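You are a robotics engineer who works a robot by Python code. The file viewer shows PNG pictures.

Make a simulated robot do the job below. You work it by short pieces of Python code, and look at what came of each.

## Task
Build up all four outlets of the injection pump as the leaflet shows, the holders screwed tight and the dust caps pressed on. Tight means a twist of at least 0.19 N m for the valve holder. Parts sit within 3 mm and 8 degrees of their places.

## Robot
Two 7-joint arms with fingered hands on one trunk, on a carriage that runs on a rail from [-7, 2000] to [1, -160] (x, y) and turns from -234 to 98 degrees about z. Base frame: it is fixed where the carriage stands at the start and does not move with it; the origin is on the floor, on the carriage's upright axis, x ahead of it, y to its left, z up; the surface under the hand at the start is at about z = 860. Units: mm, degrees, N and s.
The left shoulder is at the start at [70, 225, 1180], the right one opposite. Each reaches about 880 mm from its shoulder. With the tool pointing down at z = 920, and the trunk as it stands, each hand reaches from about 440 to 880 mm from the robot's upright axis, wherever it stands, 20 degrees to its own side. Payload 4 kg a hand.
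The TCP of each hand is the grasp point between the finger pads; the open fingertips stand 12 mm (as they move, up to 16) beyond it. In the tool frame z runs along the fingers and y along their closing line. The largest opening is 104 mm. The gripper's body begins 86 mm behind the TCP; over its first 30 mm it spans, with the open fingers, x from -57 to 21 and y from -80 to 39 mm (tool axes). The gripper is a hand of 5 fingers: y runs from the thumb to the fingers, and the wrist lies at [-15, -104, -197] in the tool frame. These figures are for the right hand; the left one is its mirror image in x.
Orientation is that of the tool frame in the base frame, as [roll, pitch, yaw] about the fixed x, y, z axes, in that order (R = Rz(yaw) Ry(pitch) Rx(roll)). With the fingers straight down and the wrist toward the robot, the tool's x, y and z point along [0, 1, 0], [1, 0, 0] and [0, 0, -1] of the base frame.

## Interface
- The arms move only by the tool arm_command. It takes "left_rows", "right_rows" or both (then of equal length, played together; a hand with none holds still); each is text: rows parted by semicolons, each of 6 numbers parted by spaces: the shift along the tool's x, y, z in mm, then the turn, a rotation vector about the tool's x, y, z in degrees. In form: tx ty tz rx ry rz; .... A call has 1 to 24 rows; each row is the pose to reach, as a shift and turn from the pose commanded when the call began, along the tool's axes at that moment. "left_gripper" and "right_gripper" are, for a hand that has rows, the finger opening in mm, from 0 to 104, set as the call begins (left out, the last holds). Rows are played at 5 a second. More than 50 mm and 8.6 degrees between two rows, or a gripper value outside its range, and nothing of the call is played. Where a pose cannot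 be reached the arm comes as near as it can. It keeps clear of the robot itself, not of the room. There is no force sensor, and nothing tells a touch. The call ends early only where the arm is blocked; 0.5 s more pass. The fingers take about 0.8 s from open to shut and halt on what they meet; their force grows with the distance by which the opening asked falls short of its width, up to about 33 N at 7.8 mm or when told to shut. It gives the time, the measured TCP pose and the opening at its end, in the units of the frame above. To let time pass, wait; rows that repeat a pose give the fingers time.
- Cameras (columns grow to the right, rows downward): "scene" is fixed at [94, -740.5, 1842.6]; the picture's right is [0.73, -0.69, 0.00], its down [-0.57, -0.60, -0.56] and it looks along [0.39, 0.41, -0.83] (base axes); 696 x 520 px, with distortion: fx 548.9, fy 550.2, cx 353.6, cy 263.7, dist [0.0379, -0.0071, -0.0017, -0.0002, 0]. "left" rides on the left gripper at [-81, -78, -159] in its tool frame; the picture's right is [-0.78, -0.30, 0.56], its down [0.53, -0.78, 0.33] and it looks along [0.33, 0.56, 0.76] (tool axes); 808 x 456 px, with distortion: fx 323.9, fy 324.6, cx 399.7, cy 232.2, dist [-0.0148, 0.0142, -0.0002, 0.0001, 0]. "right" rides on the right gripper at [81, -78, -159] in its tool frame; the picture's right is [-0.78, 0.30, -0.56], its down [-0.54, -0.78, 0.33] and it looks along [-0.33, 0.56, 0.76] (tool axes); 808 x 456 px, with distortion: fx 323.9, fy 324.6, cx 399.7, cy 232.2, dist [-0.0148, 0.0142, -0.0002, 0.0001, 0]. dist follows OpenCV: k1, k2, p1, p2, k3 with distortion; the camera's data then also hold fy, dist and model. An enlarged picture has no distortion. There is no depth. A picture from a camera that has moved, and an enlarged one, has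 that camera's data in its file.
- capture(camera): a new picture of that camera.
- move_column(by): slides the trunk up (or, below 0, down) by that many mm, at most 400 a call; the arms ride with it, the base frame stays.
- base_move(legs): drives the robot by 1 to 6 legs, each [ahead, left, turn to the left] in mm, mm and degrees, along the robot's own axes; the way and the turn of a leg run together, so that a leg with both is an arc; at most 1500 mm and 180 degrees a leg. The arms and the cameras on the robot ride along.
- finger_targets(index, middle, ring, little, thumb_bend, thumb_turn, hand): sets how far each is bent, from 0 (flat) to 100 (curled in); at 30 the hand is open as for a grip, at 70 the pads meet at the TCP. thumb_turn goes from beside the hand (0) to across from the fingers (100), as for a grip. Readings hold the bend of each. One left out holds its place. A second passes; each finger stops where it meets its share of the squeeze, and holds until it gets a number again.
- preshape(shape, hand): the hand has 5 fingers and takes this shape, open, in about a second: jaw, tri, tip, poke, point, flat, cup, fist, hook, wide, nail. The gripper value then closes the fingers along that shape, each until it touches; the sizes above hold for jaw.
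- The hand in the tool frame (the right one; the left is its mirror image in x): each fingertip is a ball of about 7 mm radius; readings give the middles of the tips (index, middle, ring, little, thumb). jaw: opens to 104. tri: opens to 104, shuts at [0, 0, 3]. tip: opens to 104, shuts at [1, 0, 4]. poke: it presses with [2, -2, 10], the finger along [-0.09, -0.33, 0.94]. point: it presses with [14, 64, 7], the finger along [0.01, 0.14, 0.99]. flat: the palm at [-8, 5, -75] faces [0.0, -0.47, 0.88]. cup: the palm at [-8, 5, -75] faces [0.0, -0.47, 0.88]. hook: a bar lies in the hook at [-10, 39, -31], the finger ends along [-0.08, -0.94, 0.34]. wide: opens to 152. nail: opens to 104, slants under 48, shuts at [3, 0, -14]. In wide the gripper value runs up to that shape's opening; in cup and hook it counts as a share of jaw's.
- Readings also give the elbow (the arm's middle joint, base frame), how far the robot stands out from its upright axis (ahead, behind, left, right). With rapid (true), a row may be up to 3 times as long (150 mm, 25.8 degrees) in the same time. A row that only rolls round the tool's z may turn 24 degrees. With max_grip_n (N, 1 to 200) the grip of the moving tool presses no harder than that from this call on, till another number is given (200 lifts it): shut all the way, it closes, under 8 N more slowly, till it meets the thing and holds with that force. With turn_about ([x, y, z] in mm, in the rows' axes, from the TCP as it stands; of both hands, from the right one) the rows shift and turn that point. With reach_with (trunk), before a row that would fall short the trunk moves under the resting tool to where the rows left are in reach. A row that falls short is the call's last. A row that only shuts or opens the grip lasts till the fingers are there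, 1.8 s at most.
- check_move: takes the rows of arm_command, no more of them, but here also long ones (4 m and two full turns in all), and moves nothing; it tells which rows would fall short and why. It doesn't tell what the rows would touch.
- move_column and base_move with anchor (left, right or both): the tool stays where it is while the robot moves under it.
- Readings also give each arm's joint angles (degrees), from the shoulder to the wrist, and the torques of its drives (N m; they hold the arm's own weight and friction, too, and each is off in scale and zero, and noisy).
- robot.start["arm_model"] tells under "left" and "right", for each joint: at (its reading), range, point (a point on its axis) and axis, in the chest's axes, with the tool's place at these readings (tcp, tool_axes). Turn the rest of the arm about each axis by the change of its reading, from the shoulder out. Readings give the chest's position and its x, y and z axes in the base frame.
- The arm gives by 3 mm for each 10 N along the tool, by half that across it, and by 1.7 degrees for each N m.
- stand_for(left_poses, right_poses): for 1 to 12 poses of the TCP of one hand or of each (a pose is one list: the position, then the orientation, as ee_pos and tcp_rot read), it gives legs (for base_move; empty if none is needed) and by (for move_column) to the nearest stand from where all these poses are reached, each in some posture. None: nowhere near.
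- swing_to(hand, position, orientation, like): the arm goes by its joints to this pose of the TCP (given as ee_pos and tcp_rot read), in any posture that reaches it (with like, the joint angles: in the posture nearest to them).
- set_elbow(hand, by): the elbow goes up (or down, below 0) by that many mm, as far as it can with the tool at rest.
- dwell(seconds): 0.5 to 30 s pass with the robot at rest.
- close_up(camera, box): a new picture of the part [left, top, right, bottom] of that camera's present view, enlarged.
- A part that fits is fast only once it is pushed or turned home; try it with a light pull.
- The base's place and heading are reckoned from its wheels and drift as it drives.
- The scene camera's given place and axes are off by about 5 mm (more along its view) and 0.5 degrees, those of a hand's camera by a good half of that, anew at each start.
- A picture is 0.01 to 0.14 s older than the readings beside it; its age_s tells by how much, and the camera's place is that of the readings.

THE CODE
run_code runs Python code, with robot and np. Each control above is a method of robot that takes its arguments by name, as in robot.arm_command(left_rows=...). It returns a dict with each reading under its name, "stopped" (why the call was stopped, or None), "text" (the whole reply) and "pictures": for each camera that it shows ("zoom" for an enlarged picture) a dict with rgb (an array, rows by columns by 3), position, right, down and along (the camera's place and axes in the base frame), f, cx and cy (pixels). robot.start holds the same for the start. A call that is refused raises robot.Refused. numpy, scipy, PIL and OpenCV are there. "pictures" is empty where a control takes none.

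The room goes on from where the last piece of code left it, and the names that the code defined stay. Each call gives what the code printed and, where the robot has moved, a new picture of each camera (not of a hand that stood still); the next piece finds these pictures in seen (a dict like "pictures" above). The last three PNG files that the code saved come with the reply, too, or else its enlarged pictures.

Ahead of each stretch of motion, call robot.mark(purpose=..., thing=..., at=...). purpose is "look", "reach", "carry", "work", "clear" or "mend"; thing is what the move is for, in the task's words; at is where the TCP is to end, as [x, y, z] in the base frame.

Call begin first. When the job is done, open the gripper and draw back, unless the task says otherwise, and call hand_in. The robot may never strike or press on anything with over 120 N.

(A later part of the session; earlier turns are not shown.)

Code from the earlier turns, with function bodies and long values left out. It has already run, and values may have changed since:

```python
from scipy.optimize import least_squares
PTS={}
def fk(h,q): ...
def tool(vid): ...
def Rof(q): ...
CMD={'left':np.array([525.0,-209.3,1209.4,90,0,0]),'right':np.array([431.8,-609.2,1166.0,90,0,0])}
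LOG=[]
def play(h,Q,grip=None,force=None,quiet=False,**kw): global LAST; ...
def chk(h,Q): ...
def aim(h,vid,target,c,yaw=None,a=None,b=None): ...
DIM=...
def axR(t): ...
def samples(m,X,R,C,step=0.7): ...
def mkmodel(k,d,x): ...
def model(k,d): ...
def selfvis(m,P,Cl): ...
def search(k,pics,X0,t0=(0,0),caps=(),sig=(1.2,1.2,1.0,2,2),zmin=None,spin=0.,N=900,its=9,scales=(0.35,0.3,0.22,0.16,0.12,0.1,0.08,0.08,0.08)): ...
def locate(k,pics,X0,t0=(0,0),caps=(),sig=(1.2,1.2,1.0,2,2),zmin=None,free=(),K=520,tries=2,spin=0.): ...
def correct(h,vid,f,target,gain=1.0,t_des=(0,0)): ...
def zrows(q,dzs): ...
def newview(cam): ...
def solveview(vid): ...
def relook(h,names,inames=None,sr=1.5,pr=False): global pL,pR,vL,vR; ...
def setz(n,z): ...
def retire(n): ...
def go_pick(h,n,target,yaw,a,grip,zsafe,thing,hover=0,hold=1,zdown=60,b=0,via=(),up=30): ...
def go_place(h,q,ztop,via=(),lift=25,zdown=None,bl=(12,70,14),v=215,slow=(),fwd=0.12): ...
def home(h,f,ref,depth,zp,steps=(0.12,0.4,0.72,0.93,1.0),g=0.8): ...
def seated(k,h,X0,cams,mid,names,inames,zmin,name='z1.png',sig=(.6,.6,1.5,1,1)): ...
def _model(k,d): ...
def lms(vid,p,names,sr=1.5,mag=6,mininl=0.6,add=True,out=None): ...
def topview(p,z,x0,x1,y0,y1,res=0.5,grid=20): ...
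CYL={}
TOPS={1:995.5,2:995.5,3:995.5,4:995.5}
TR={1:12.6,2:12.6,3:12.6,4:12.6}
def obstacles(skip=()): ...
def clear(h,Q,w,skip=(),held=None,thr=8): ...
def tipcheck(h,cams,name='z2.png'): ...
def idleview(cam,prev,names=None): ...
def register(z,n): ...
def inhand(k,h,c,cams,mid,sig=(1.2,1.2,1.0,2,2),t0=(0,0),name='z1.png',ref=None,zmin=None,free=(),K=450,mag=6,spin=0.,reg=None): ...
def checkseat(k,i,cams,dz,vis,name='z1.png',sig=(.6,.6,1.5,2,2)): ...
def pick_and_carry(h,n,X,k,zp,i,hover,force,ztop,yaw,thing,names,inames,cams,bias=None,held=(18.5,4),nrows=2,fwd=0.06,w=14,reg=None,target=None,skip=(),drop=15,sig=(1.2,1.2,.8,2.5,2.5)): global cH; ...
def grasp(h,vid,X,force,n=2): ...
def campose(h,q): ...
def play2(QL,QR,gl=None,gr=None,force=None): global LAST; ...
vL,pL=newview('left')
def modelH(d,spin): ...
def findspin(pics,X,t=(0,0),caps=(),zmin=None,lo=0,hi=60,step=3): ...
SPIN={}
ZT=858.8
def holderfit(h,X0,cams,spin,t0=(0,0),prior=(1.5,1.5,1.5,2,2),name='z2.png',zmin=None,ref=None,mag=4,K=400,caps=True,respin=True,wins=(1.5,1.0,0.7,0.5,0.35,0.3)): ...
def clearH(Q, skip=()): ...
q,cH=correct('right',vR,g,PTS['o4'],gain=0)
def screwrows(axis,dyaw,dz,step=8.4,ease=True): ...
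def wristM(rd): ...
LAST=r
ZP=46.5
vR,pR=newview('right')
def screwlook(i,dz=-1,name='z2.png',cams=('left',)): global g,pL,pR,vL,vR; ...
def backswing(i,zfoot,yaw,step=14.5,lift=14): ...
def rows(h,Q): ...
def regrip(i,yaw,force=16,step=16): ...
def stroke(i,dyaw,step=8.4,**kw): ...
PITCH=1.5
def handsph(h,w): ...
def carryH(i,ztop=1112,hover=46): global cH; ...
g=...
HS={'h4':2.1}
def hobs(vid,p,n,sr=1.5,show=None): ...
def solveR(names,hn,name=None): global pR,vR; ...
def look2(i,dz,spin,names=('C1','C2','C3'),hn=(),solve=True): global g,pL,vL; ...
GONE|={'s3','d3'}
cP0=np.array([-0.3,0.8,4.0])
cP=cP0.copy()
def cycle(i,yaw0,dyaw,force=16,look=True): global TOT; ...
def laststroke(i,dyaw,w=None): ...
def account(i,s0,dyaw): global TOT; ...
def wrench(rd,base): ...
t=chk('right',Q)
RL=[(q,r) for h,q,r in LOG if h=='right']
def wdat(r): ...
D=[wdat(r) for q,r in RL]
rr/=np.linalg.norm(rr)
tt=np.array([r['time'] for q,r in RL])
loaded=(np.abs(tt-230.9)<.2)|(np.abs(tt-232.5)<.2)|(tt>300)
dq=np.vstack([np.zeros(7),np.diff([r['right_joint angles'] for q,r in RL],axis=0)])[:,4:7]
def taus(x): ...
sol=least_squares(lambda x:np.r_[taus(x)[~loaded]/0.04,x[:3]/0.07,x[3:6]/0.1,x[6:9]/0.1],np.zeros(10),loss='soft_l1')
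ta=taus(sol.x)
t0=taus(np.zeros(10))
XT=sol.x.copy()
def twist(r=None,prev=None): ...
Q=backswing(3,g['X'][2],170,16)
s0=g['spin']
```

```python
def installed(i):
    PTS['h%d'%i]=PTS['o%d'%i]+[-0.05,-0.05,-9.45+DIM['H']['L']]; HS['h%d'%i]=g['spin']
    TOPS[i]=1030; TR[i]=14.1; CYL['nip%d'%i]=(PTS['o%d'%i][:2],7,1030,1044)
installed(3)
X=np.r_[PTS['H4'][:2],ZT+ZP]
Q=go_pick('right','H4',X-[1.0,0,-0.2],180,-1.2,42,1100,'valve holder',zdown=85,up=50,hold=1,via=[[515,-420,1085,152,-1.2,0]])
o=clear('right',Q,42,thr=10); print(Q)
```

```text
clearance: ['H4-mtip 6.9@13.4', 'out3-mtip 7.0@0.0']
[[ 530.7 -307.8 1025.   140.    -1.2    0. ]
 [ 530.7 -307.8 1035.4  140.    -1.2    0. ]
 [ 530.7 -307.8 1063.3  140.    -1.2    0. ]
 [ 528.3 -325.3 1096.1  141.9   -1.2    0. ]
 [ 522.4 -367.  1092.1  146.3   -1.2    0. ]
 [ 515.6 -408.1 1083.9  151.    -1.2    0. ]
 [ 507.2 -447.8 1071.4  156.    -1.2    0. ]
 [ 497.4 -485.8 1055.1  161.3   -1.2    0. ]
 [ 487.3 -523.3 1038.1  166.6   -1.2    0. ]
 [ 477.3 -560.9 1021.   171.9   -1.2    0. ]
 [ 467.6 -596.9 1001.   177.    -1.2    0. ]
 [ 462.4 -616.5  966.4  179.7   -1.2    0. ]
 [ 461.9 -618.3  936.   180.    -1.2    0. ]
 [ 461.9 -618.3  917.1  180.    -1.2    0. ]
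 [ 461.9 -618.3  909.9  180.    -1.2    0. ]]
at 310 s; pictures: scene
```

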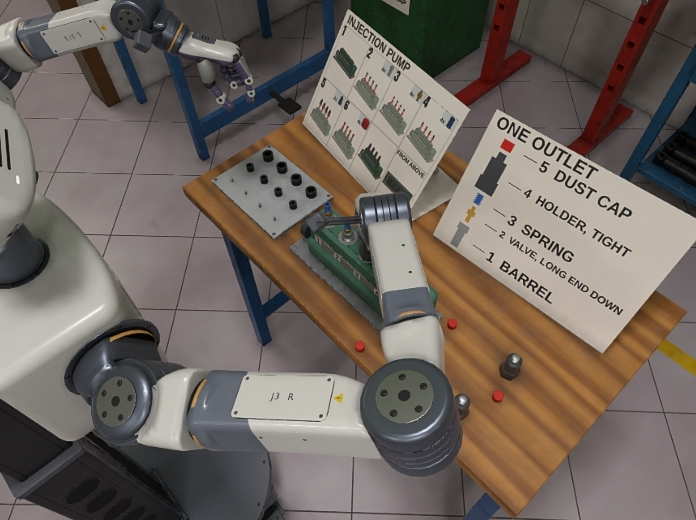

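```python
robot.mark(purpose='reach',thing='valve holder',at=Q[-1,:3].tolist())
r=play('right',Q,grip=42,force=16)
solveR(['C1','C2','C3','C4','H3'],[])
T,Rt=tool(vR); _,pS=newview('scene')
g=holderfit('right',np.r_[PTS['H4'][:2],ZT],['right'],SPIN['H4'],respin=False)
print('holder in tool',Rt.T@(g['X']+[0,0,ZP]-T))
gH=g
vL,pL=idleview('left',vL); lms(vL,pL,['s1','s2','C1','d1'],sr=1.0); print(solveview(vL))
g1=holderfit('right',PTS['o3']+[0,0,-9.46],['left','scene'],HS['h3'],ref=PTS['o3'],respin=False,caps=False,prior=(.1,.1,1.0,.1,.1),name='z1.png')
```

```text
t 314.4 n 15 stop None cmd [ 461.9 -618.3  909.9  180.    -1.2    0. ] err [0.  0.3 0.8] [-0.1  0.1  0.1] w 42.7 [9.9, 27.8, 4.9] [0.1, -29.5, 3.0] chest [-0.2, -156.2, 1184.8]
['R137 C1 r8.44 i0.82', 'R137 C2 r8.45 i0.74', 'R137 C3 r8.46 i0.35 X', 'R137 C4 r9.38 i0.48 X', 'R137 H3 r6.95 i0.47 X'] {'C1': 1.3, 'C2': 1.4} true-cmd [-0.2 -0.2 -0.1]
inl [0.81] tilt [ 0.04 -0.11] spin 50.4 off [0.7  1.12 0.05] sd [0.08 0.08 0.2  0.07 0.07 0.21]
holder in tool [-2.   2.1  4.4]
{'s1': 0.6, 's2': 0.5, 'C1': 0.3, 'd1': 0.2}
inl [0.79 0.85] tilt [ 0.01 -0.08] spin 9.8 off [-0.04 -0.01 -9.33] sd [0.03 0.04 0.03 0.05 0.04 0.16]
at 314 s; pictures: scene, right, z2.png, z1.png
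```

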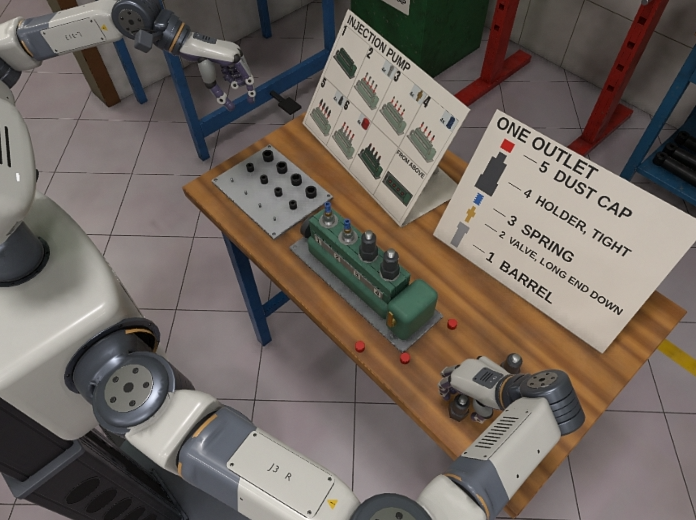

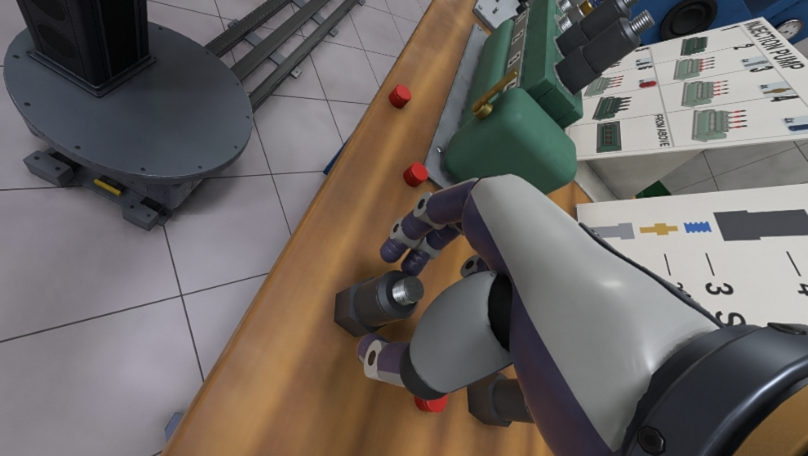

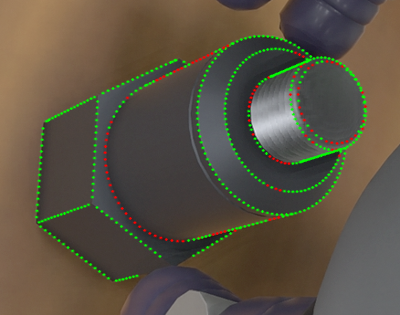

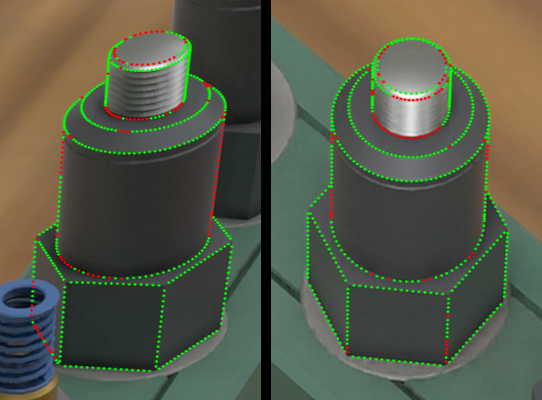

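```python
HS['h3']=10.0; g=gH
def gripH(gain=0.7):
    q=aim('right',vR,g['X']+[0,0,ZP],cP); q[:3]=CMD['right'][:3]+gain*(q[:3]-CMD['right'][:3])
    r=play('right',[q,q],grip=0,force=16); print(r['right_fingertips'])
gripH(); retire('H4')
Q=carryH(2); print(len(Q)); print(Q[-7:])
```

```text
t 316.0 n 2 stop None cmd [ 463.1 -617.4  909.6  180.    -1.2    0. ] err [-0.3 -0.5  0. ] [-0.1  0.1  0. ] w 22.3 [8.9, 17.3, 2.8] [-0.9, -19.5, 3.3] chest [-0.1, -156.1, 1184.7]
[[8.9, 17.3, 2.8], [-9.1, 16.5, 4.0], [-24.9, -6.9, -58.8], [-36.2, -7.6, -65.8], [-0.9, -19.5, 3.3]]
clearance: []
holder gaps []
18
[[ 514.5 -343.  1112.   245.7   -1.2    0. ]
 [ 520.5 -310.9 1112.   253.4   -1.2    0. ]
 [ 525.6 -283.6 1112.   259.9   -1.2    0. ]
 [ 529.6 -262.1 1111.1  265.    -1.2    0. ]
 [ 531.8 -250.3 1097.8  267.9   -1.2    0. ]
 [ 531.9 -249.8 1085.2  268.    -1.2    0. ]
 [ 531.9 -249.8 1080.2  268.    -1.2    0. ]]
at 316 s; pictures: scene, right
```

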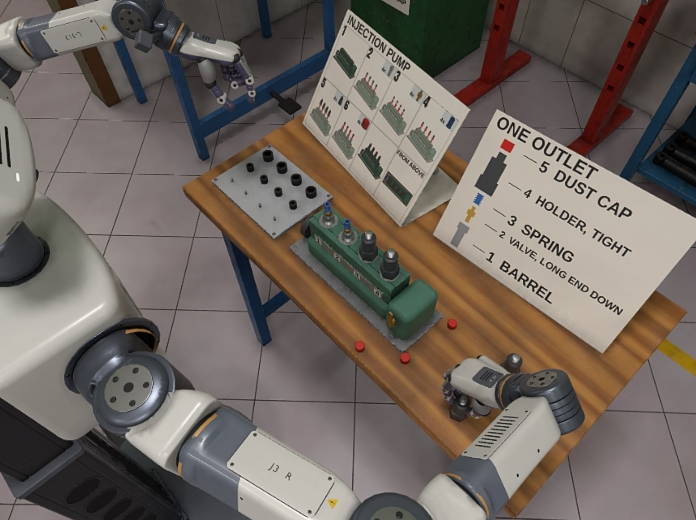

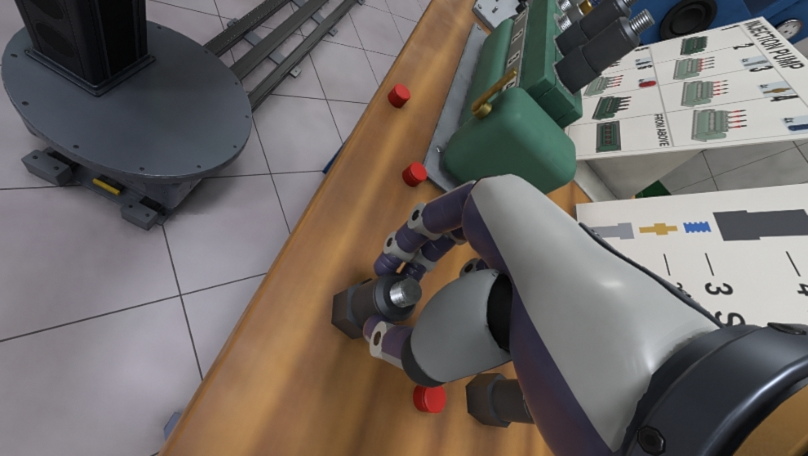

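```python
solveR(['C1','C2','C4'],[]); T,Rt=tool(vR)
g=holderfit('right',g['X'],['right'],SPIN['H4'],respin=False); print('foot in tool',Rt.T@(g['X']-T),cH)
robot.mark(purpose='carry',thing='valve holder',at=(Q[-1,:3]-[0,0,50]).tolist())
r=play('right',Q); print(r['right_fingertips'])
G=look2(2,45.5,(SPIN['H4']+88.7)%60,hn=['h3','h4'])
T,Rt=tool(vR); print('foot in tool',Rt.T@(G[0]['X']-T),cH)
```

```text
['R139 C1 r8.43 i0.83', 'R139 C2 r8.43 i0.71', 'R139 C4 r8.49 i0.58'] {'C1': 1.3, 'C2': 0.5, 'C4': 1.1} true-cmd [-0.8 -0.9 -0.3]
inl [0.85] tilt [ 0.   -0.08] spin 50.2 off [-0.66 -1.83 -0.27] sd [0.08 0.08 0.21 0.07 0.08 0.22]
foot in tool [-0.8 -0.7 50.7] [-0.5 -0.5 50.1]
t 320.1 n 18 stop None cmd [ 531.9 -249.8 1080.2  268.    -1.2    0. ] err [-0.   2.3  0.7] [-0.1  0.1 -0.1] w 19.5 [9.5, 16.1, 4.1] [-0.9, -19.5, 3.3] chest [0.0, -157.9, 1179.9]
[[9.5, 16.1, 4.1], [-9.1, 16.5, 4.0], [-25.5, -3.7, -65.9], [-37.6, -5.2, -69.7], [-0.9, -19.5, 3.3]]
['h3 i0.90', 'h4 i0.84', 'R140 C1 r8.46 i0.76', 'R140 C2 r8.59 i0.32 X'] {'h3m': 0.3, 'h4m': 0.4, 'C1': 0.6} true-cmd [0.  0.1 0.9]
{'s1': 0.3, 'C1': 0.2, 'd1': 0.6}
inl [0.83] tilt [-0.27 -0.14] spin 18.3 off [ 0.93  0.49 45.9 ] sd [0.08 0.08 0.21 0.08 0.07 0.22]
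   pinch off [ 0.8  0.7 92.4]
inl [0.69] tilt [-0.41 -0.18] spin 18.3 off [ 0.93  0.1  46.12] sd [0.13 0.32 0.27 0.14 0.08 0.19]
   pinch off [ 0.8  0.4 92.6]
foot in tool [-1.  -1.3 51. ] [-0.5 -0.5 50.1]
at 320 s; pictures: scene, right, z1.png, z2.png
```

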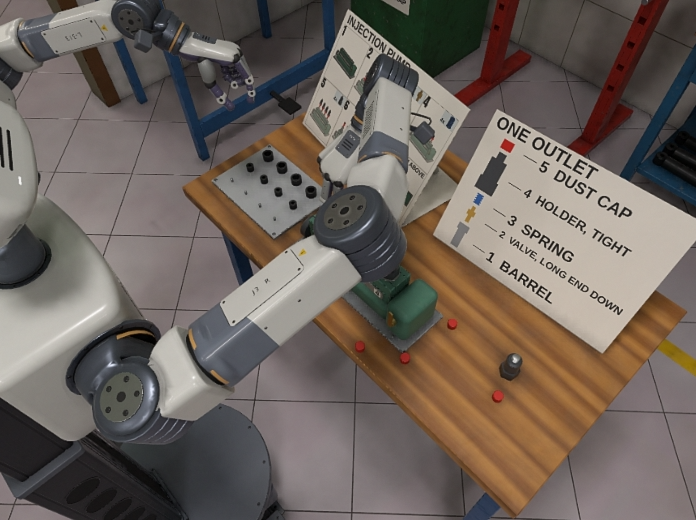

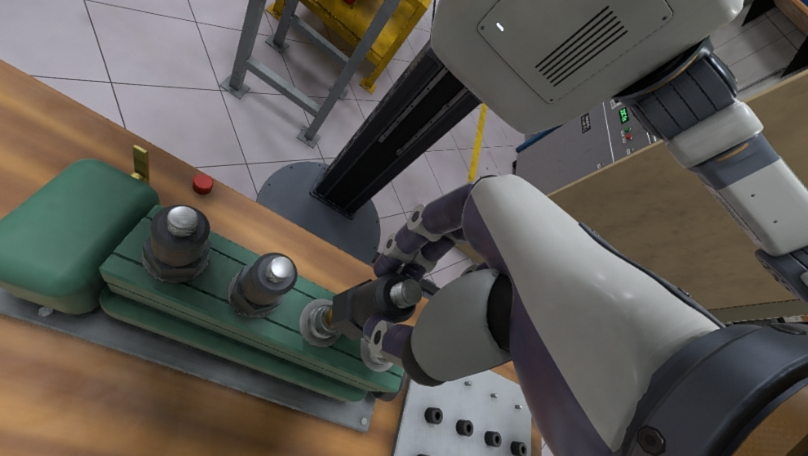

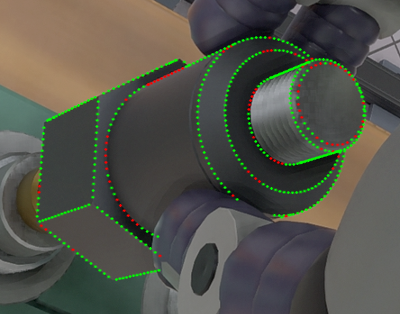

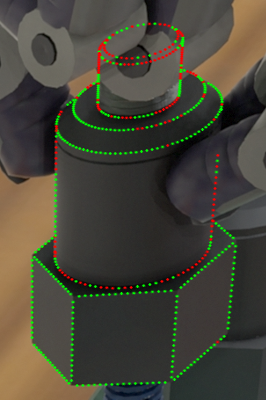

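```python
GONE|={'s2'}
q=CMD['right'].copy(); q[:2]-=np.array([0.9,0.7])
Q=zrows(q,np.array([0.03,0.17,0.42,0.7,0.92,1.0])*(2.5-46.0))
r=play('right',Q)
G=look2(2,2.5,18.3,hn=['h3','h4'])
```

```text
t 321.6 n 6 stop None cmd [ 531.  -250.5 1036.7  268.    -1.2    0. ] err [ 1.4  1.3 -0.3] [-0.1  0.1 -0.1] w 19.5 [9.5, 16.1, 4.1] [-0.9, -19.5, 3.3] chest [0.3, -156.5, 1179.4]
['h3 i0.90', 'h4 i0.88', 'R142 C1 r8.62 i0.64', 'R142 C2 r8.47 i0.29 X'] {'h3m': 0.2, 'h4m': 0.4, 'C1': 0.1} true-cmd [ 0.5 -0.3  0.6]
{'s1': 0.2, 'C1': 0.1, 'd1': 0.3}
inl [0.83] tilt [-0.25 -0.08] spin 18.3 off [ 0.46 -0.58  2.12] sd [0.08 0.08 0.21 0.08 0.07 0.22]
   pinch off [ 0.4 -0.4 48.6]
inl [0.63] tilt [-0.37 -0.28] spin 18.4 off [ 0.43 -0.51  2.8 ] sd [0.16 0.39 0.39 0.15 0.08 0.22]
   pinch off [ 0.2 -0.2 49.3]
at 322 s; pictures: scene, right, z1.png, z2.png
```

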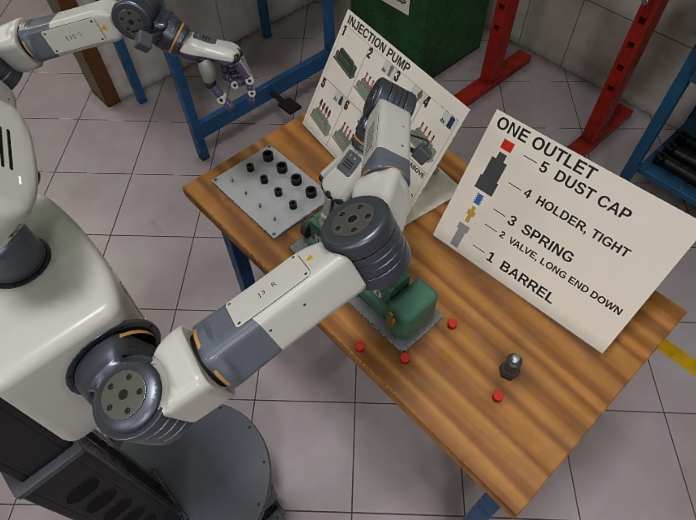

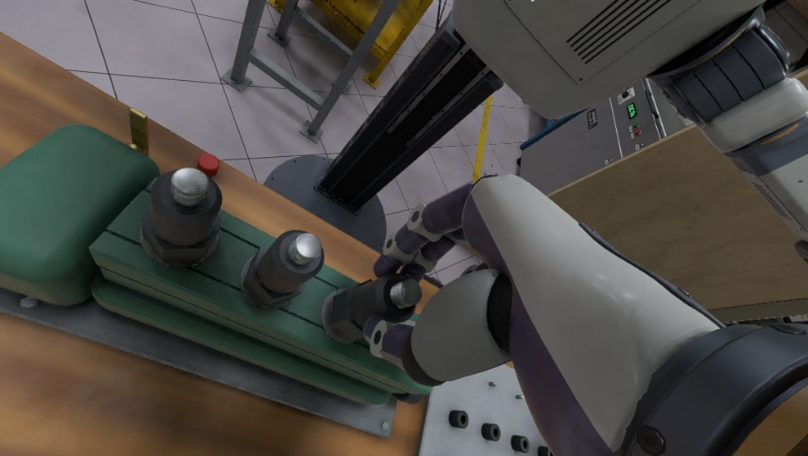

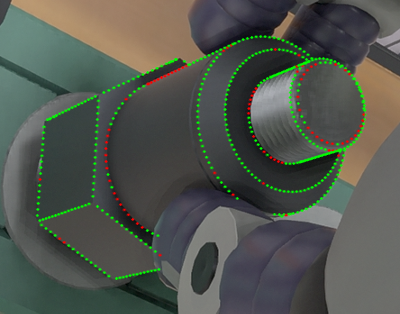

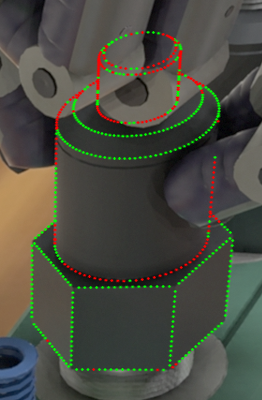

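```python
q=CMD['right'].copy()
Q=zrows(q,np.array([0.1,0.4,0.75,1.0])*(-5-2.3))
r=play('right',Q)
G=look2(2,-3.3,18.3,hn=['h3','h4']); print(wristM(LAST))
```

```text
t 322.6 n 4 stop None cmd [ 531.  -250.5 1029.4  268.    -1.2    0. ] err [1.5 1.  0.9] [-0.1  0.  -0.1] w 19.7 [9.5, 16.1, 4.1] [0.0, -17.8, 3.2] chest [-0.2, -156.5, 1179.4]
['h3 i0.88', 'h4 i0.87', 'R144 C1 r8.59 i0.67', 'R144 C2 r8.47 i0.35 X'] {'h3m': 0.8, 'h4m': 0.8, 'C1': 0.4} true-cmd [0.1 0.  1.7]
{'s1': 0.2, 'C1': 0.1, 'd1': 0.3}
inl [0.82] tilt [ 0.04 -0.02] spin 18.3 off [-0.1  -0.05 -3.97] sd [0.08 0.08 0.21 0.08 0.07 0.22]
   pinch off [-0.1 -0.1 42.5]
inl [0.62] tilt [-0.03 -0.22] spin 18.4 off [-0.1   0.17 -3.15] sd [0.16 0.39 0.4  0.15 0.09 0.25]
   pinch off [-0.3  0.2 43.4]
(array([-0.7, -0.2,  0.2]), np.float64(-0.00992129039298498))
at 323 s; pictures: scene, right, z1.png, z2.png
```

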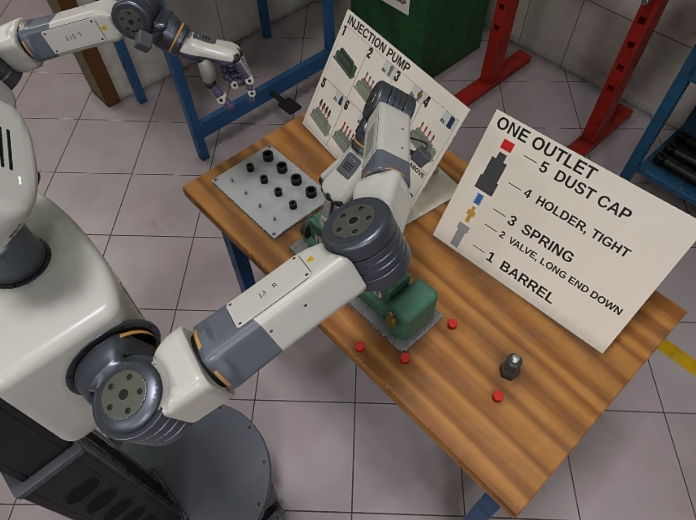

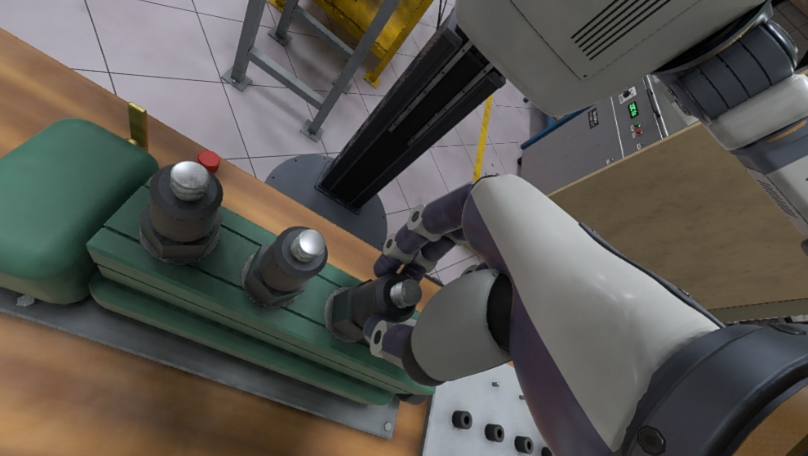

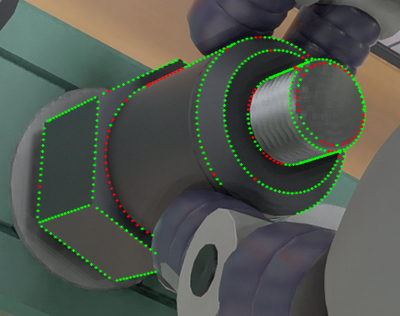

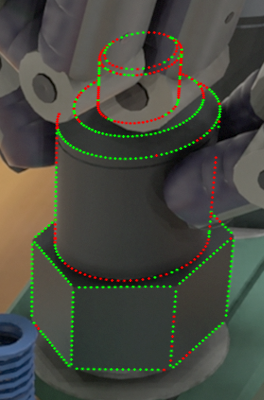

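```python
print(LAST['right_joint angles'])
T,Rt=tool(vR); print('pinch in tool',Rt.T@(G[0]['X']+[0,0,ZP]-T))
GONE|={'s2','d2'}; TOPS[2]=1050; TR[2]=14
for dy in (-292,-300,-305,-312,-320):
    Q=screwrows(PTS['o2'],dy,dy/360*PITCH,abs(dy)/22.9); print(dy,len(Q),chk('right',Q)[:130]); clear('right',Q,20,skip=('out2',),thr=12)
def lrgap(Q,w=37):
    nl,Pl,rl=handsph('left',26); WL=CMD['left'][:3]+Pl@Rof(CMD['left']).T
    nr,Pr,rr_=handsph('right',w); best=(1e9,)
    for k,q in enumerate(Q):
        W=q[:3]+Pr@Rof(q).T; d=np.linalg.norm(W[:,None]-WL[None],axis=2)-rr_[:,None]-rl[None]; a,b=np.unravel_index(d.argmin(),d.shape)
        best=min(best,(round(float(d.min()),1),nr[a],nl[b],float(q[3])))
    return best
print(lrgap(Q)); Q1=Q.copy(); Q1[:,1]+=58; print(lrgap(Q1))
```

```text
[106.3, 12.9, -113.6, 60.7, 140.9, -108.5, -132.9]
pinch in tool [-1.2 -0.2  4.5]
-292 24 every row is in reach
right fingertips at the last pose, as now bent (base frame): [[534.0, -266.0, 1024.0], [517.0, -260.0, 1024.
clearance: ['out3-idip 10.3@23.4']
-300 24 every row is in reach
right fingertips at the last pose, as now bent (base frame): [[531.0, -266.0, 1024.0], [516.0, -257.0, 1024.
clearance: ['out3-idip 10.3@22.6']
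-305 24 every row is in reach
right fingertips at the last pose, as now bent (base frame): [[530.0, -266.0, 1024.0], [515.0, -256.0, 1024.
clearance: ['out3-idip 10.3@22.2']
-312 24 every row is in reach
right fingertips at the last pose, as now bent (base frame): [[528.0, -266.0, 1024.0], [514.0, -254.0, 1024.
clearance: ['out3-idip 10.3@21.8']
-320 24 right hand would fall short: row 24 (row 24: joint 3, 7 at its end (1 is at the shoulder); short by 2.0 mm and 7.0 degrees; anothe
clearance: ['out3-idip 10.3@21.2']
(115.3, 'wrist', 'ipip', -17.217391304347814)
(59.8, 'wrist', 'ipip', -17.217391304347814)
at 323 s; pictures: scene
```

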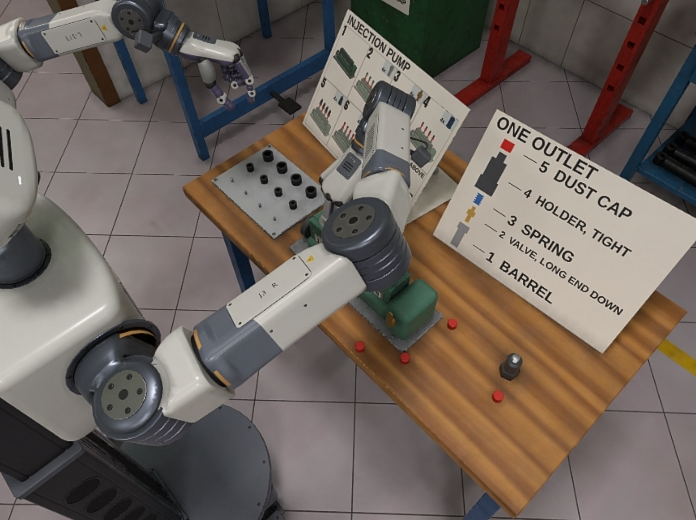

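```python
cP=np.array([-0.9,0.2,4.0]); s0=18.3; TOT=0
r=stroke(2,-296,296/22.9); cP=cP0.copy()
g['X'][2]=PTS['o2'][2]-3.35; account(2,s0,296)
Q=backswing(2,g['X'][2],268,16); o=clear('right',Q,37,skip=('out2',),thr=8)
if abs(g['X'][2]-PTS['o2'][2]-(-3.35-TOT/240))<0.4 and all(float(s.split()[1].split('@')[0])>2 for s in o): cycle(2,268,296)
```

```text
t 327.9 n 24 stop None cmd [ 532.3 -249.4 1028.1  -28.    -1.2    0. ] err [-0.3  0.6  2.4] [-0.  -0.1  0.2] w 19.6 [9.5, 16.1, 4.1] [-0.9, -18.6, 3.3] chest [0.7, -156.9, 1177.9]
inl [0.77] tilt [ 0.   -0.07] spin 24.5 off [-0.09 -0.04 -4.59] sd [0.05 0.09 0.1  0.08 0.05 0.2 ]
yaw -28.0 read -27.8 spin-yaw 52.5 M [-0.4  -0.37  0.22] tau -0.00 tips [9.5, 16.1, 4.1] [-9.7, 17.5, 2.7] [-0.9, -18.6, 3.3] [116.9, 3.1, -125.4, 73.1, 122.7, -107.8, 172.4]
slip 2.2 total 293.8 [0.37, -0.45, -0.05]
clearance: ['out3-idip 3.8@0.0']
t 333.6 n 23 stop None cmd [ 532.2 -249.6 1030.   268.    -1.2    0. ] err [ 1.3  0.7 -0.9] [-0.3  0.  -0. ] w 37.3 [8.7, 25.2, 3.4] [0.3, -26.6, 3.2] chest [0.1, -156.2, 1178.2]
20.7 [9.4, 17.7, 4.0] [-8.7, 18.2, 4.2] [0.5, -16.8, 2.9] [98.5, 14.7, -97.9, 60.0, 129.6, -114.7, -126.7]
t 340.5 n 24 stop None cmd [ 532.  -248.6 1028.7  -28.    -1.2    0. ] err [ 0.5  0.7 -0.5] [-0.3 -0.1 -0. ] w 21.5 [9.4, 17.7, 4.0] [0.2, -18.3, 2.9] chest [0.1, -156.7, 1180.4]
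inl [0.78] tilt [ 0.03 -0.11] spin 31.8 off [-0.09 -0.02 -5.85] sd [0.05 0.09 0.1  0.08 0.05 0.19]
yaw -28.0 read -28.0 spin-yaw 59.8 M [-0.74 -0.24  0.13] tau -0.05 tips [9.4, 17.7, 4.0] [-9.2, 18.0, 3.6] [0.2, -18.3, 2.9] [116.6, 2.9, -125.3, 72.9, 122.6, -107.8, 172.6]
slip 3.3 total 586.5
at 341 s; pictures: scene, right, z2.png
```

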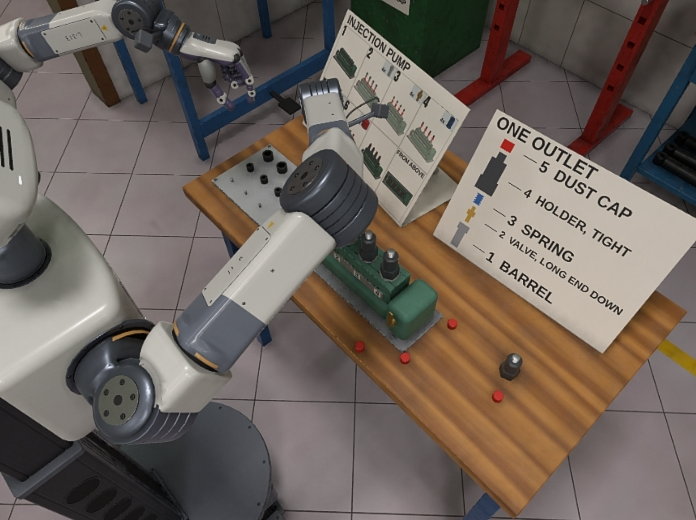

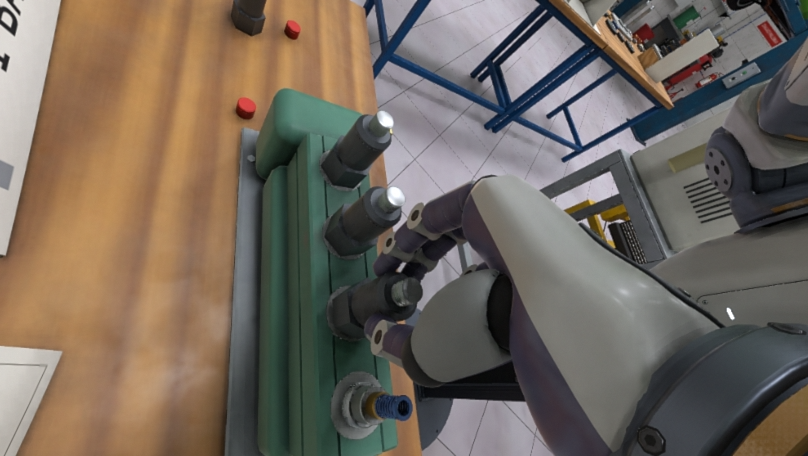

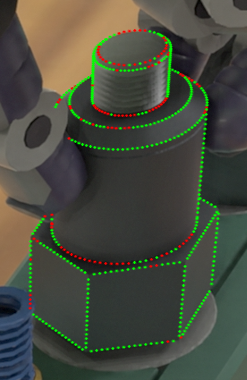

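```python
cycle(2,268,296)
if abs(g['X'][2]-PTS['o2'][2]-(-3.35-TOT/240))<0.4: cycle(2,268,296)
```

```text
t 346.2 n 23 stop None cmd [ 532.2 -249.6 1028.7  268.    -1.2    0. ] err [-0.   1.  -0.1] [-0.  -0.1  0.1] w 37.9 [8.2, 26.2, 4.2] [0.4, -27.1, 3.6] chest [0.1, -156.7, 1179.9]
22.4 [8.7, 17.2, 3.8] [-8.8, 17.4, 4.1] [0.6, -19.4, 1.9] [98.6, 14.9, -98.3, 60.8, 129.8, -113.8, -126.7]
t 352.7 n 24 stop None cmd [ 532.  -248.6 1027.5  -28.    -1.2    0. ] err [-1.4 -0.3  0.2] [-0.4 -0.5 -0. ] w 21.0 [8.7, 17.2, 3.8] [0.6, -19.4, 1.9] chest [-0.6, -156.5, 1177.8]
inl [0.75] tilt [-0.01 -0.01] spin 39.9 off [-0.1  -0.06 -7.12] sd [0.05 0.09 0.1  0.08 0.05 0.2 ]
yaw -28.0 read -28.0 spin-yaw 7.9 M [-0.65  0.64 -0.3 ] tau -0.01 tips [8.7, 17.2, 3.8] [-8.8, 16.3, 2.9] [0.6, -19.4, 1.9] [117.2, 2.8, -126.0, 73.4, 123.0, -107.2, 172.7]
slip 4.1 total 878.4
t 358.5 n 23 stop None cmd [ 532.2 -249.6 1027.4  268.    -1.2    0. ] err [ 0.5 -0.7  0.5] [0.1 0.2 0. ] w 39.5 [7.5, 25.9, 4.2] [-0.2, -27.3, 2.0] chest [1.1, -156.8, 1179.9]
21.8 [8.5, 17.1, 4.3] [-8.8, 18.8, 3.8] [-0.6, -17.9, 2.2] [98.4, 14.8, -98.2, 60.3, 129.8, -114.1, -127.1]
t 365.6 n 24 stop None cmd [ 532.  -248.6 1026.2  -28.    -1.2    0. ] err [0.4 0.4 0.8] [-0.  -0.1 -0.2] w 21.1 [8.5, 17.1, 4.3] [0.9, -18.2, 1.3] chest [-0.0, -156.9, 1180.6]
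inl [0.75] tilt [-0.   -0.13] spin 46.4 off [-0.05 -0.07 -8.44] sd [0.05 0.09 0.1  0.08 0.05 0.2 ]
yaw -28.0 read -28.2 spin-yaw 14.4 M [-0.05 -0.12  0.1 ] tau 0.04 tips [8.5, 17.1, 4.3] [-7.0, 16.9, 3.9] [0.9, -18.2, 1.3] [116.6, 2.8, -125.8, 72.9, 123.0, -107.4, 172.9]
slip 2.5 total 1171.9
at 366 s; pictures: scene, z2.png
```

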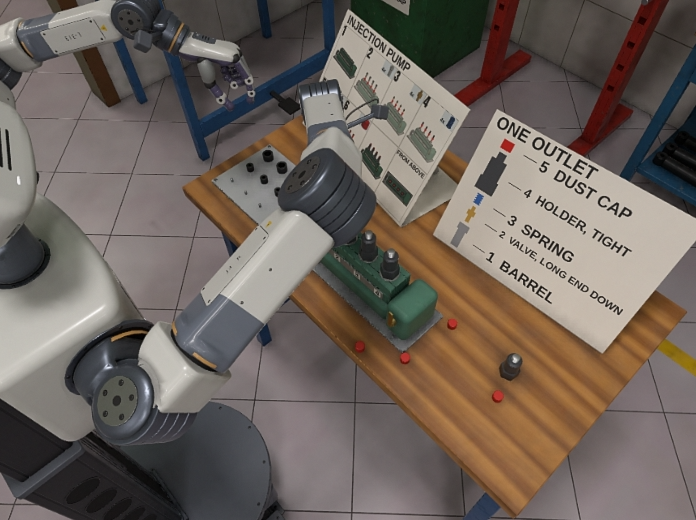

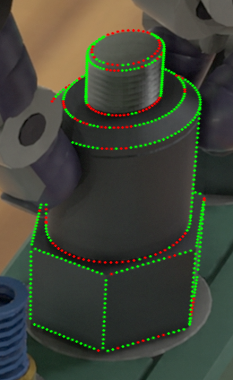

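```python
regrip(2,268,force=30); s0=g['spin']
laststroke(2,291); print('twist %.2f'%twist()); account(2,s0,291)
```

```text
t 371.2 n 23 stop None cmd [ 532.2 -249.6 1026.1  268.    -1.2    0. ] err [-0.3  0.8  0.3] [ 0.2  0.1 -0.3] w 38.5 [9.6, 26.1, 3.9] [-0.3, -27.1, 3.1] chest [-1.1, -157.1, 1182.8]
16.3 [9.1, 16.7, 3.1] [-15.4, 12.0, 2.8] [-0.4, -17.7, 2.8] [98.4, 14.9, -99.1, 60.5, 130.1, -113.2, -127.3]
t 378.0 n 24 stop None cmd [ 532.  -248.6 1024.9  -23.    -1.2    0. ] err [-7.9  5.5 -0.7] [-0.1  0.5  0.4] w 12.7 [8.5, 21.7, 5.5] [-3.9, -12.2, 0.4] chest [-2.4, -155.8, 1179.3]
twist -0.20
inl [0.6] tilt [-0.02  0.03] spin 35.6 off [ 0.06 -0.03 -9.56] sd [0.05 0.09 0.11 0.09 0.05 0.22]
yaw -23.0 read -22.6 spin-yaw 58.6 M [-0.71  3.41 -1.79] tau -0.08 tips [8.5, 21.7, 5.5] [-9.2, 4.9, -0.6] [-3.9, -12.2, 0.4] [117.7, 2.3, -126.3, 75.9, 121.8, -105.6, 169.4]
slip 40.3 total 1422.7 [-3.89, 0.0, 0.62]
at 378 s; pictures: scene, right, z2.png
```

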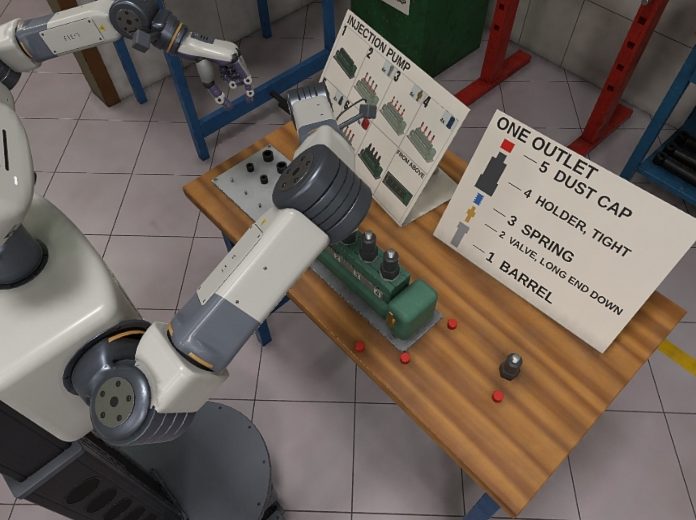

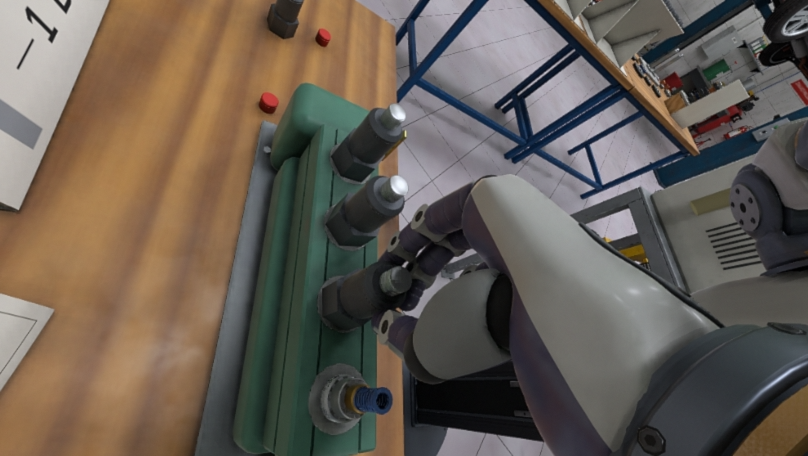

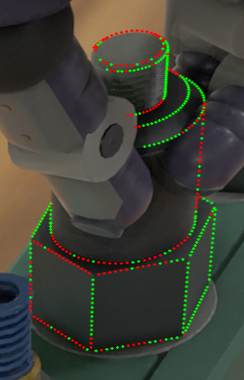

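```python
Q=backswing(2,g['X'][2],170,16); o=clear('right',Q,37,skip=('out2',),thr=8)
g['X'][2]=PTS['o2'][2]-9.4
robot.mark(purpose='mend',thing='valve holder',at=Q[-1,:3].tolist())
regrip(2,170,force=25); print('twist %.2f'%twist())
screwlook(2,0)
```

```text
clearance: ['nip3-tdip 6.9@16.0', 'out1-idip 5.4@17.0', 'out3-idip 2.4@0.0']
t 382.6 n 17 stop None cmd [ 530.9 -250.1 1025.2  170.    -1.2    0. ] err [-1.4  0.7  0.5] [-0.1 -0.1  0.2] w 37.7 [8.6, 25.9, 4.8] [0.8, -26.5, 3.5] chest [0.1, -157.0, 1178.5]
16.8 [9.3, 15.6, 4.0] [-11.4, 16.0, 4.2] [-0.1, -18.7, 3.0] [105.9, 43.6, -104.7, 99.1, 121.6, -51.7, -34.9]
twist -0.01
inl [0.74] tilt [-0.   -0.08] spin 35.4 off [-0.09 -0.05 -9.31] sd [0.05 0.09 0.11 0.09 0.05 0.21]
yaw 170.0 read 170.3 spin-yaw 45.4 M [-1.11 -0.21  0.1 ] tau -0.10 tips [9.3, 15.6, 4.0] [-11.4, 16.0, 4.2] [-0.1, -18.7, 3.0] [105.9, 43.6, -104.7, 99.1, 121.6, -51.7, -34.9]
at 384 s; pictures: scene, right, z2.png
```

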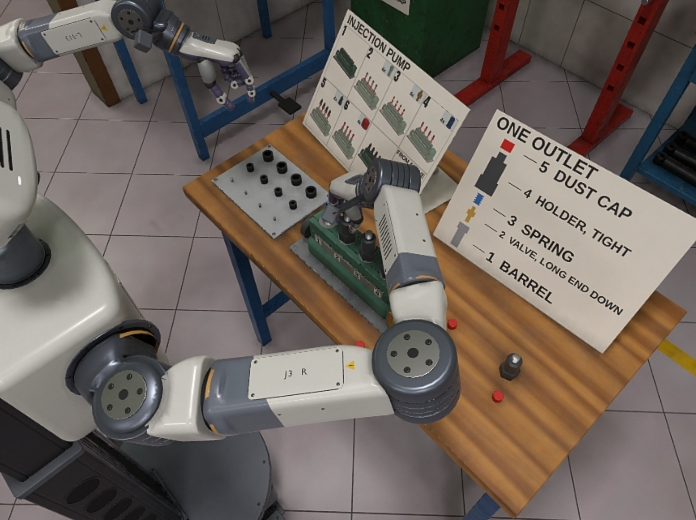

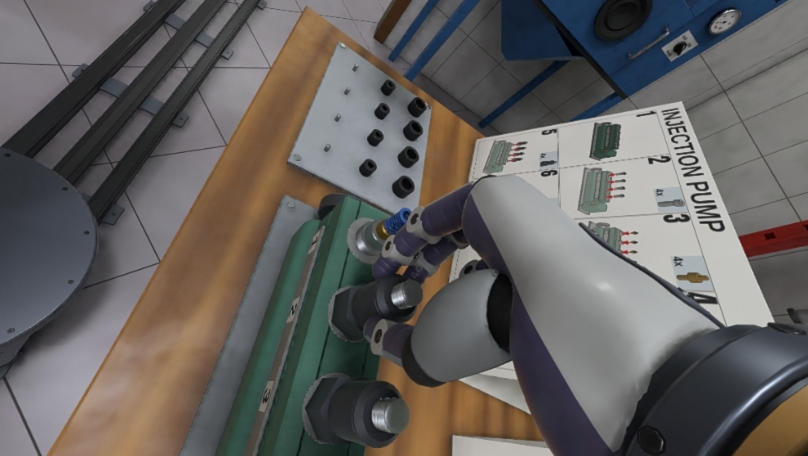

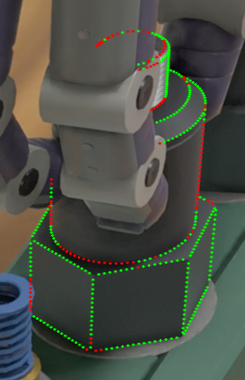

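```python
s0=g['spin']; r=stroke(2,-30,6); print('twist %.2f'%twist()); account(2,s0,30)
```

```text
t 385.8 n 6 stop None cmd [ 530.6 -249.7 1025.   140.    -1.2    0. ] err [-1.9  2.5 -0.3] [0.1 0.  0.6] w 15.0 [10.3, 12.7, 4.3] [-5.2, -17.8, 2.2] chest [-0.5, -156.1, 1180.7]
twist 0.29
inl [0.77] tilt [-0.03 -0.07] spin 27.3 off [-0.09 -0.07 -9.45] sd [0.05 0.09 0.1  0.08 0.05 0.21]
yaw 140.0 read 140.6 spin-yaw 7.3 M [-0.8  -0.53  0.55] tau 0.22 tips [10.3, 12.7, 4.3] [-9.0, 16.4, 4.5] [-5.2, -17.8, 2.2] [118.3, 43.5, -118.9, 111.2, 96.6, -37.7, 15.4]
slip 21.9 total 1430.8 [-0.48, 0.57, 0.12]
at 386 s; pictures: scene, right, z2.png
```

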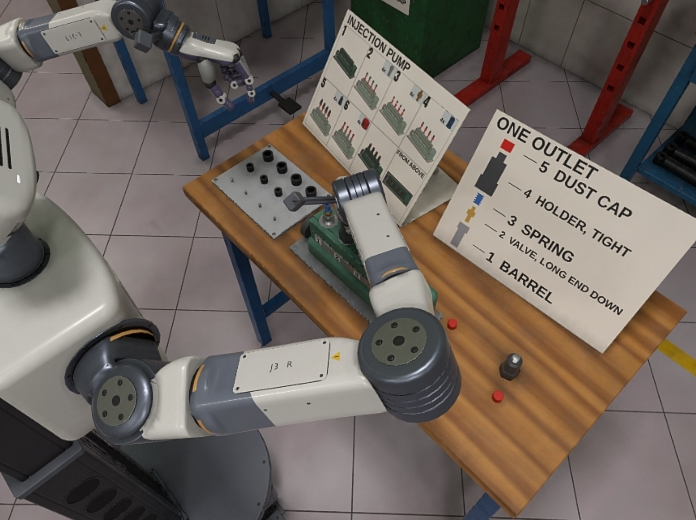

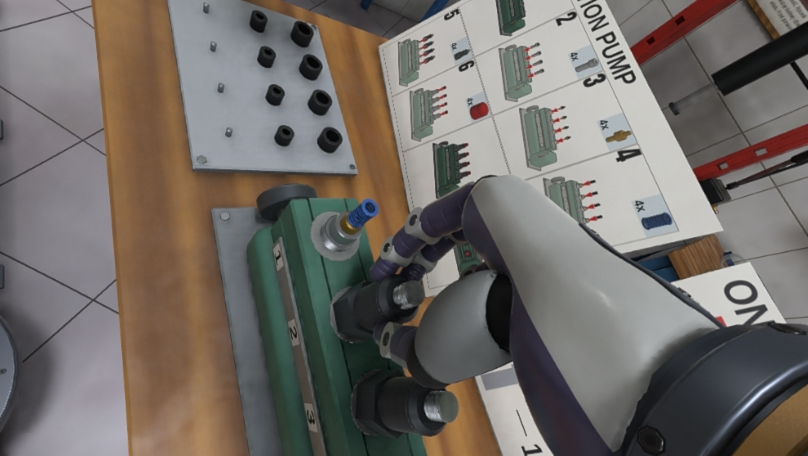

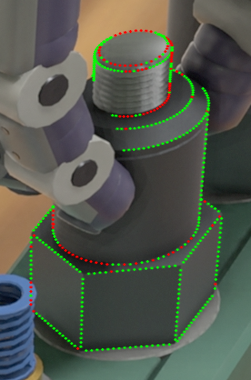

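```python
s0=g['spin']
Q=screwrows(PTS['o2'],-10,0,5); Q=np.vstack([CMD['right'],Q])
r=play('right',Q,grip=0,force=30); print('twist %.2f'%twist()); account(2,s0,10)
```

```text
t 386.9 n 4 stop None cmd [ 530.5 -249.6 1025.   130.    -1.2    0. ] err [-0.4  1.9  0.6] [ 0.3 -0.1  0.8] w 13.9 [8.2, 14.5, 4.3] [-4.7, -17.6, 2.0] chest [-0.1, -155.7, 1180.7]
twist 0.41
inl [0.79] tilt [-0.01 -0.09] spin 18.1 off [-0.11 -0.05 -9.5 ] sd [0.05 0.09 0.1  0.08 0.05 0.21]
yaw 130.0 read 130.8 spin-yaw 8.1 M [ 0.05 -0.22  0.5 ] tau 0.39 tips [8.2, 14.5, 4.3] [-8.6, 17.8, 4.8] [-4.7, -17.6, 2.0] [121.1, 42.2, -121.5, 114.4, 85.2, -38.4, 35.7]
slip 0.8 total 1440.0 [-0.01, -0.32, 0.27]
at 387 s; pictures: scene, right, z2.png
```

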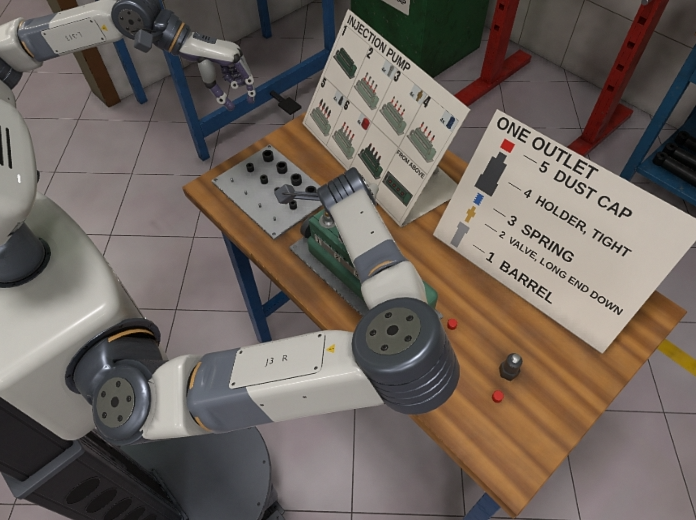

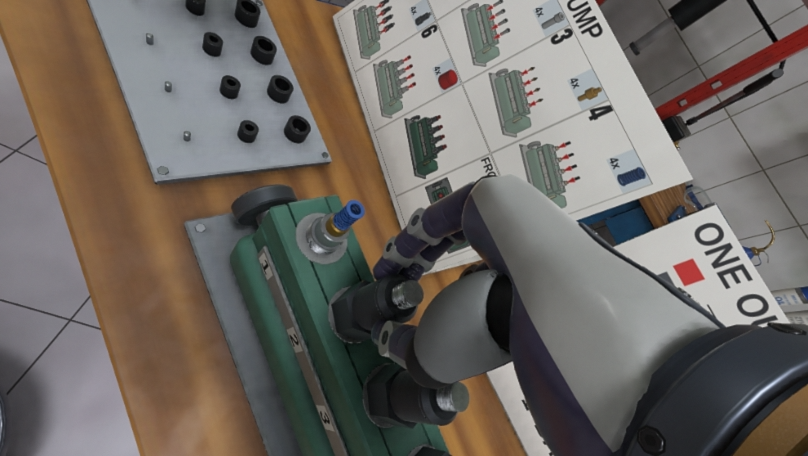

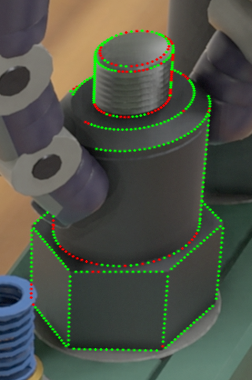

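```python
installed(2)
X=np.r_[PTS['H3'][:2],ZT+ZP]
for yaw in (160,150):
    try:
        Q=go_pick('right','H3',X,yaw,-1.2,42,1096,'valve holder',zdown=85,up=50,hold=1,via=[[565,-420,1082,141,-1.2,0]])
        o=clear('right',Q,42,thr=14); print(yaw,len(Q)); break
    except AssertionError as e: print(e)
print(Q)
```

```text
clearance: ['H3-ttip 7.0@15.2', 'out2-mtip 7.0@0.0']
160 17
[[ 530.5 -249.6 1025.   130.    -1.2    0. ]
 [ 530.5 -249.6 1035.   130.    -1.2    0. ]
 [ 530.5 -249.6 1061.3  130.    -1.2    0. ]
 [ 533.9 -266.7 1092.9  131.1   -1.2    0. ]
 [ 542.1 -306.8 1091.3  133.7   -1.2    0. ]
 [ 550.2 -346.9 1088.   136.3   -1.2    0. ]
 [ 558.1 -387.  1083.8  138.9   -1.2    0. ]
 [ 565.1 -426.7 1075.6  141.9   -1.2    0. ]
 [ 570.8 -465.4 1063.2  145.1   -1.2    0. ]
 [ 575.7 -503.2 1047.9  148.4   -1.2    0. ]
 [ 580.6 -541.  1032.4  151.8   -1.2    0. ]
 [ 585.5 -578.7 1016.9  155.2   -1.2    0. ]
 [ 590.1 -614.1  997.   158.3   -1.2    0. ]
 [ 592.3 -631.6  963.1  159.9   -1.2    0. ]
 [ 592.5 -632.8  934.4  160.    -1.2    0. ]
 [ 592.5 -632.8  916.6  160.    -1.2    0. ]
 [ 592.5 -632.8  909.7  160.    -1.2    0. ]]
at 387 s; pictures: scene
```

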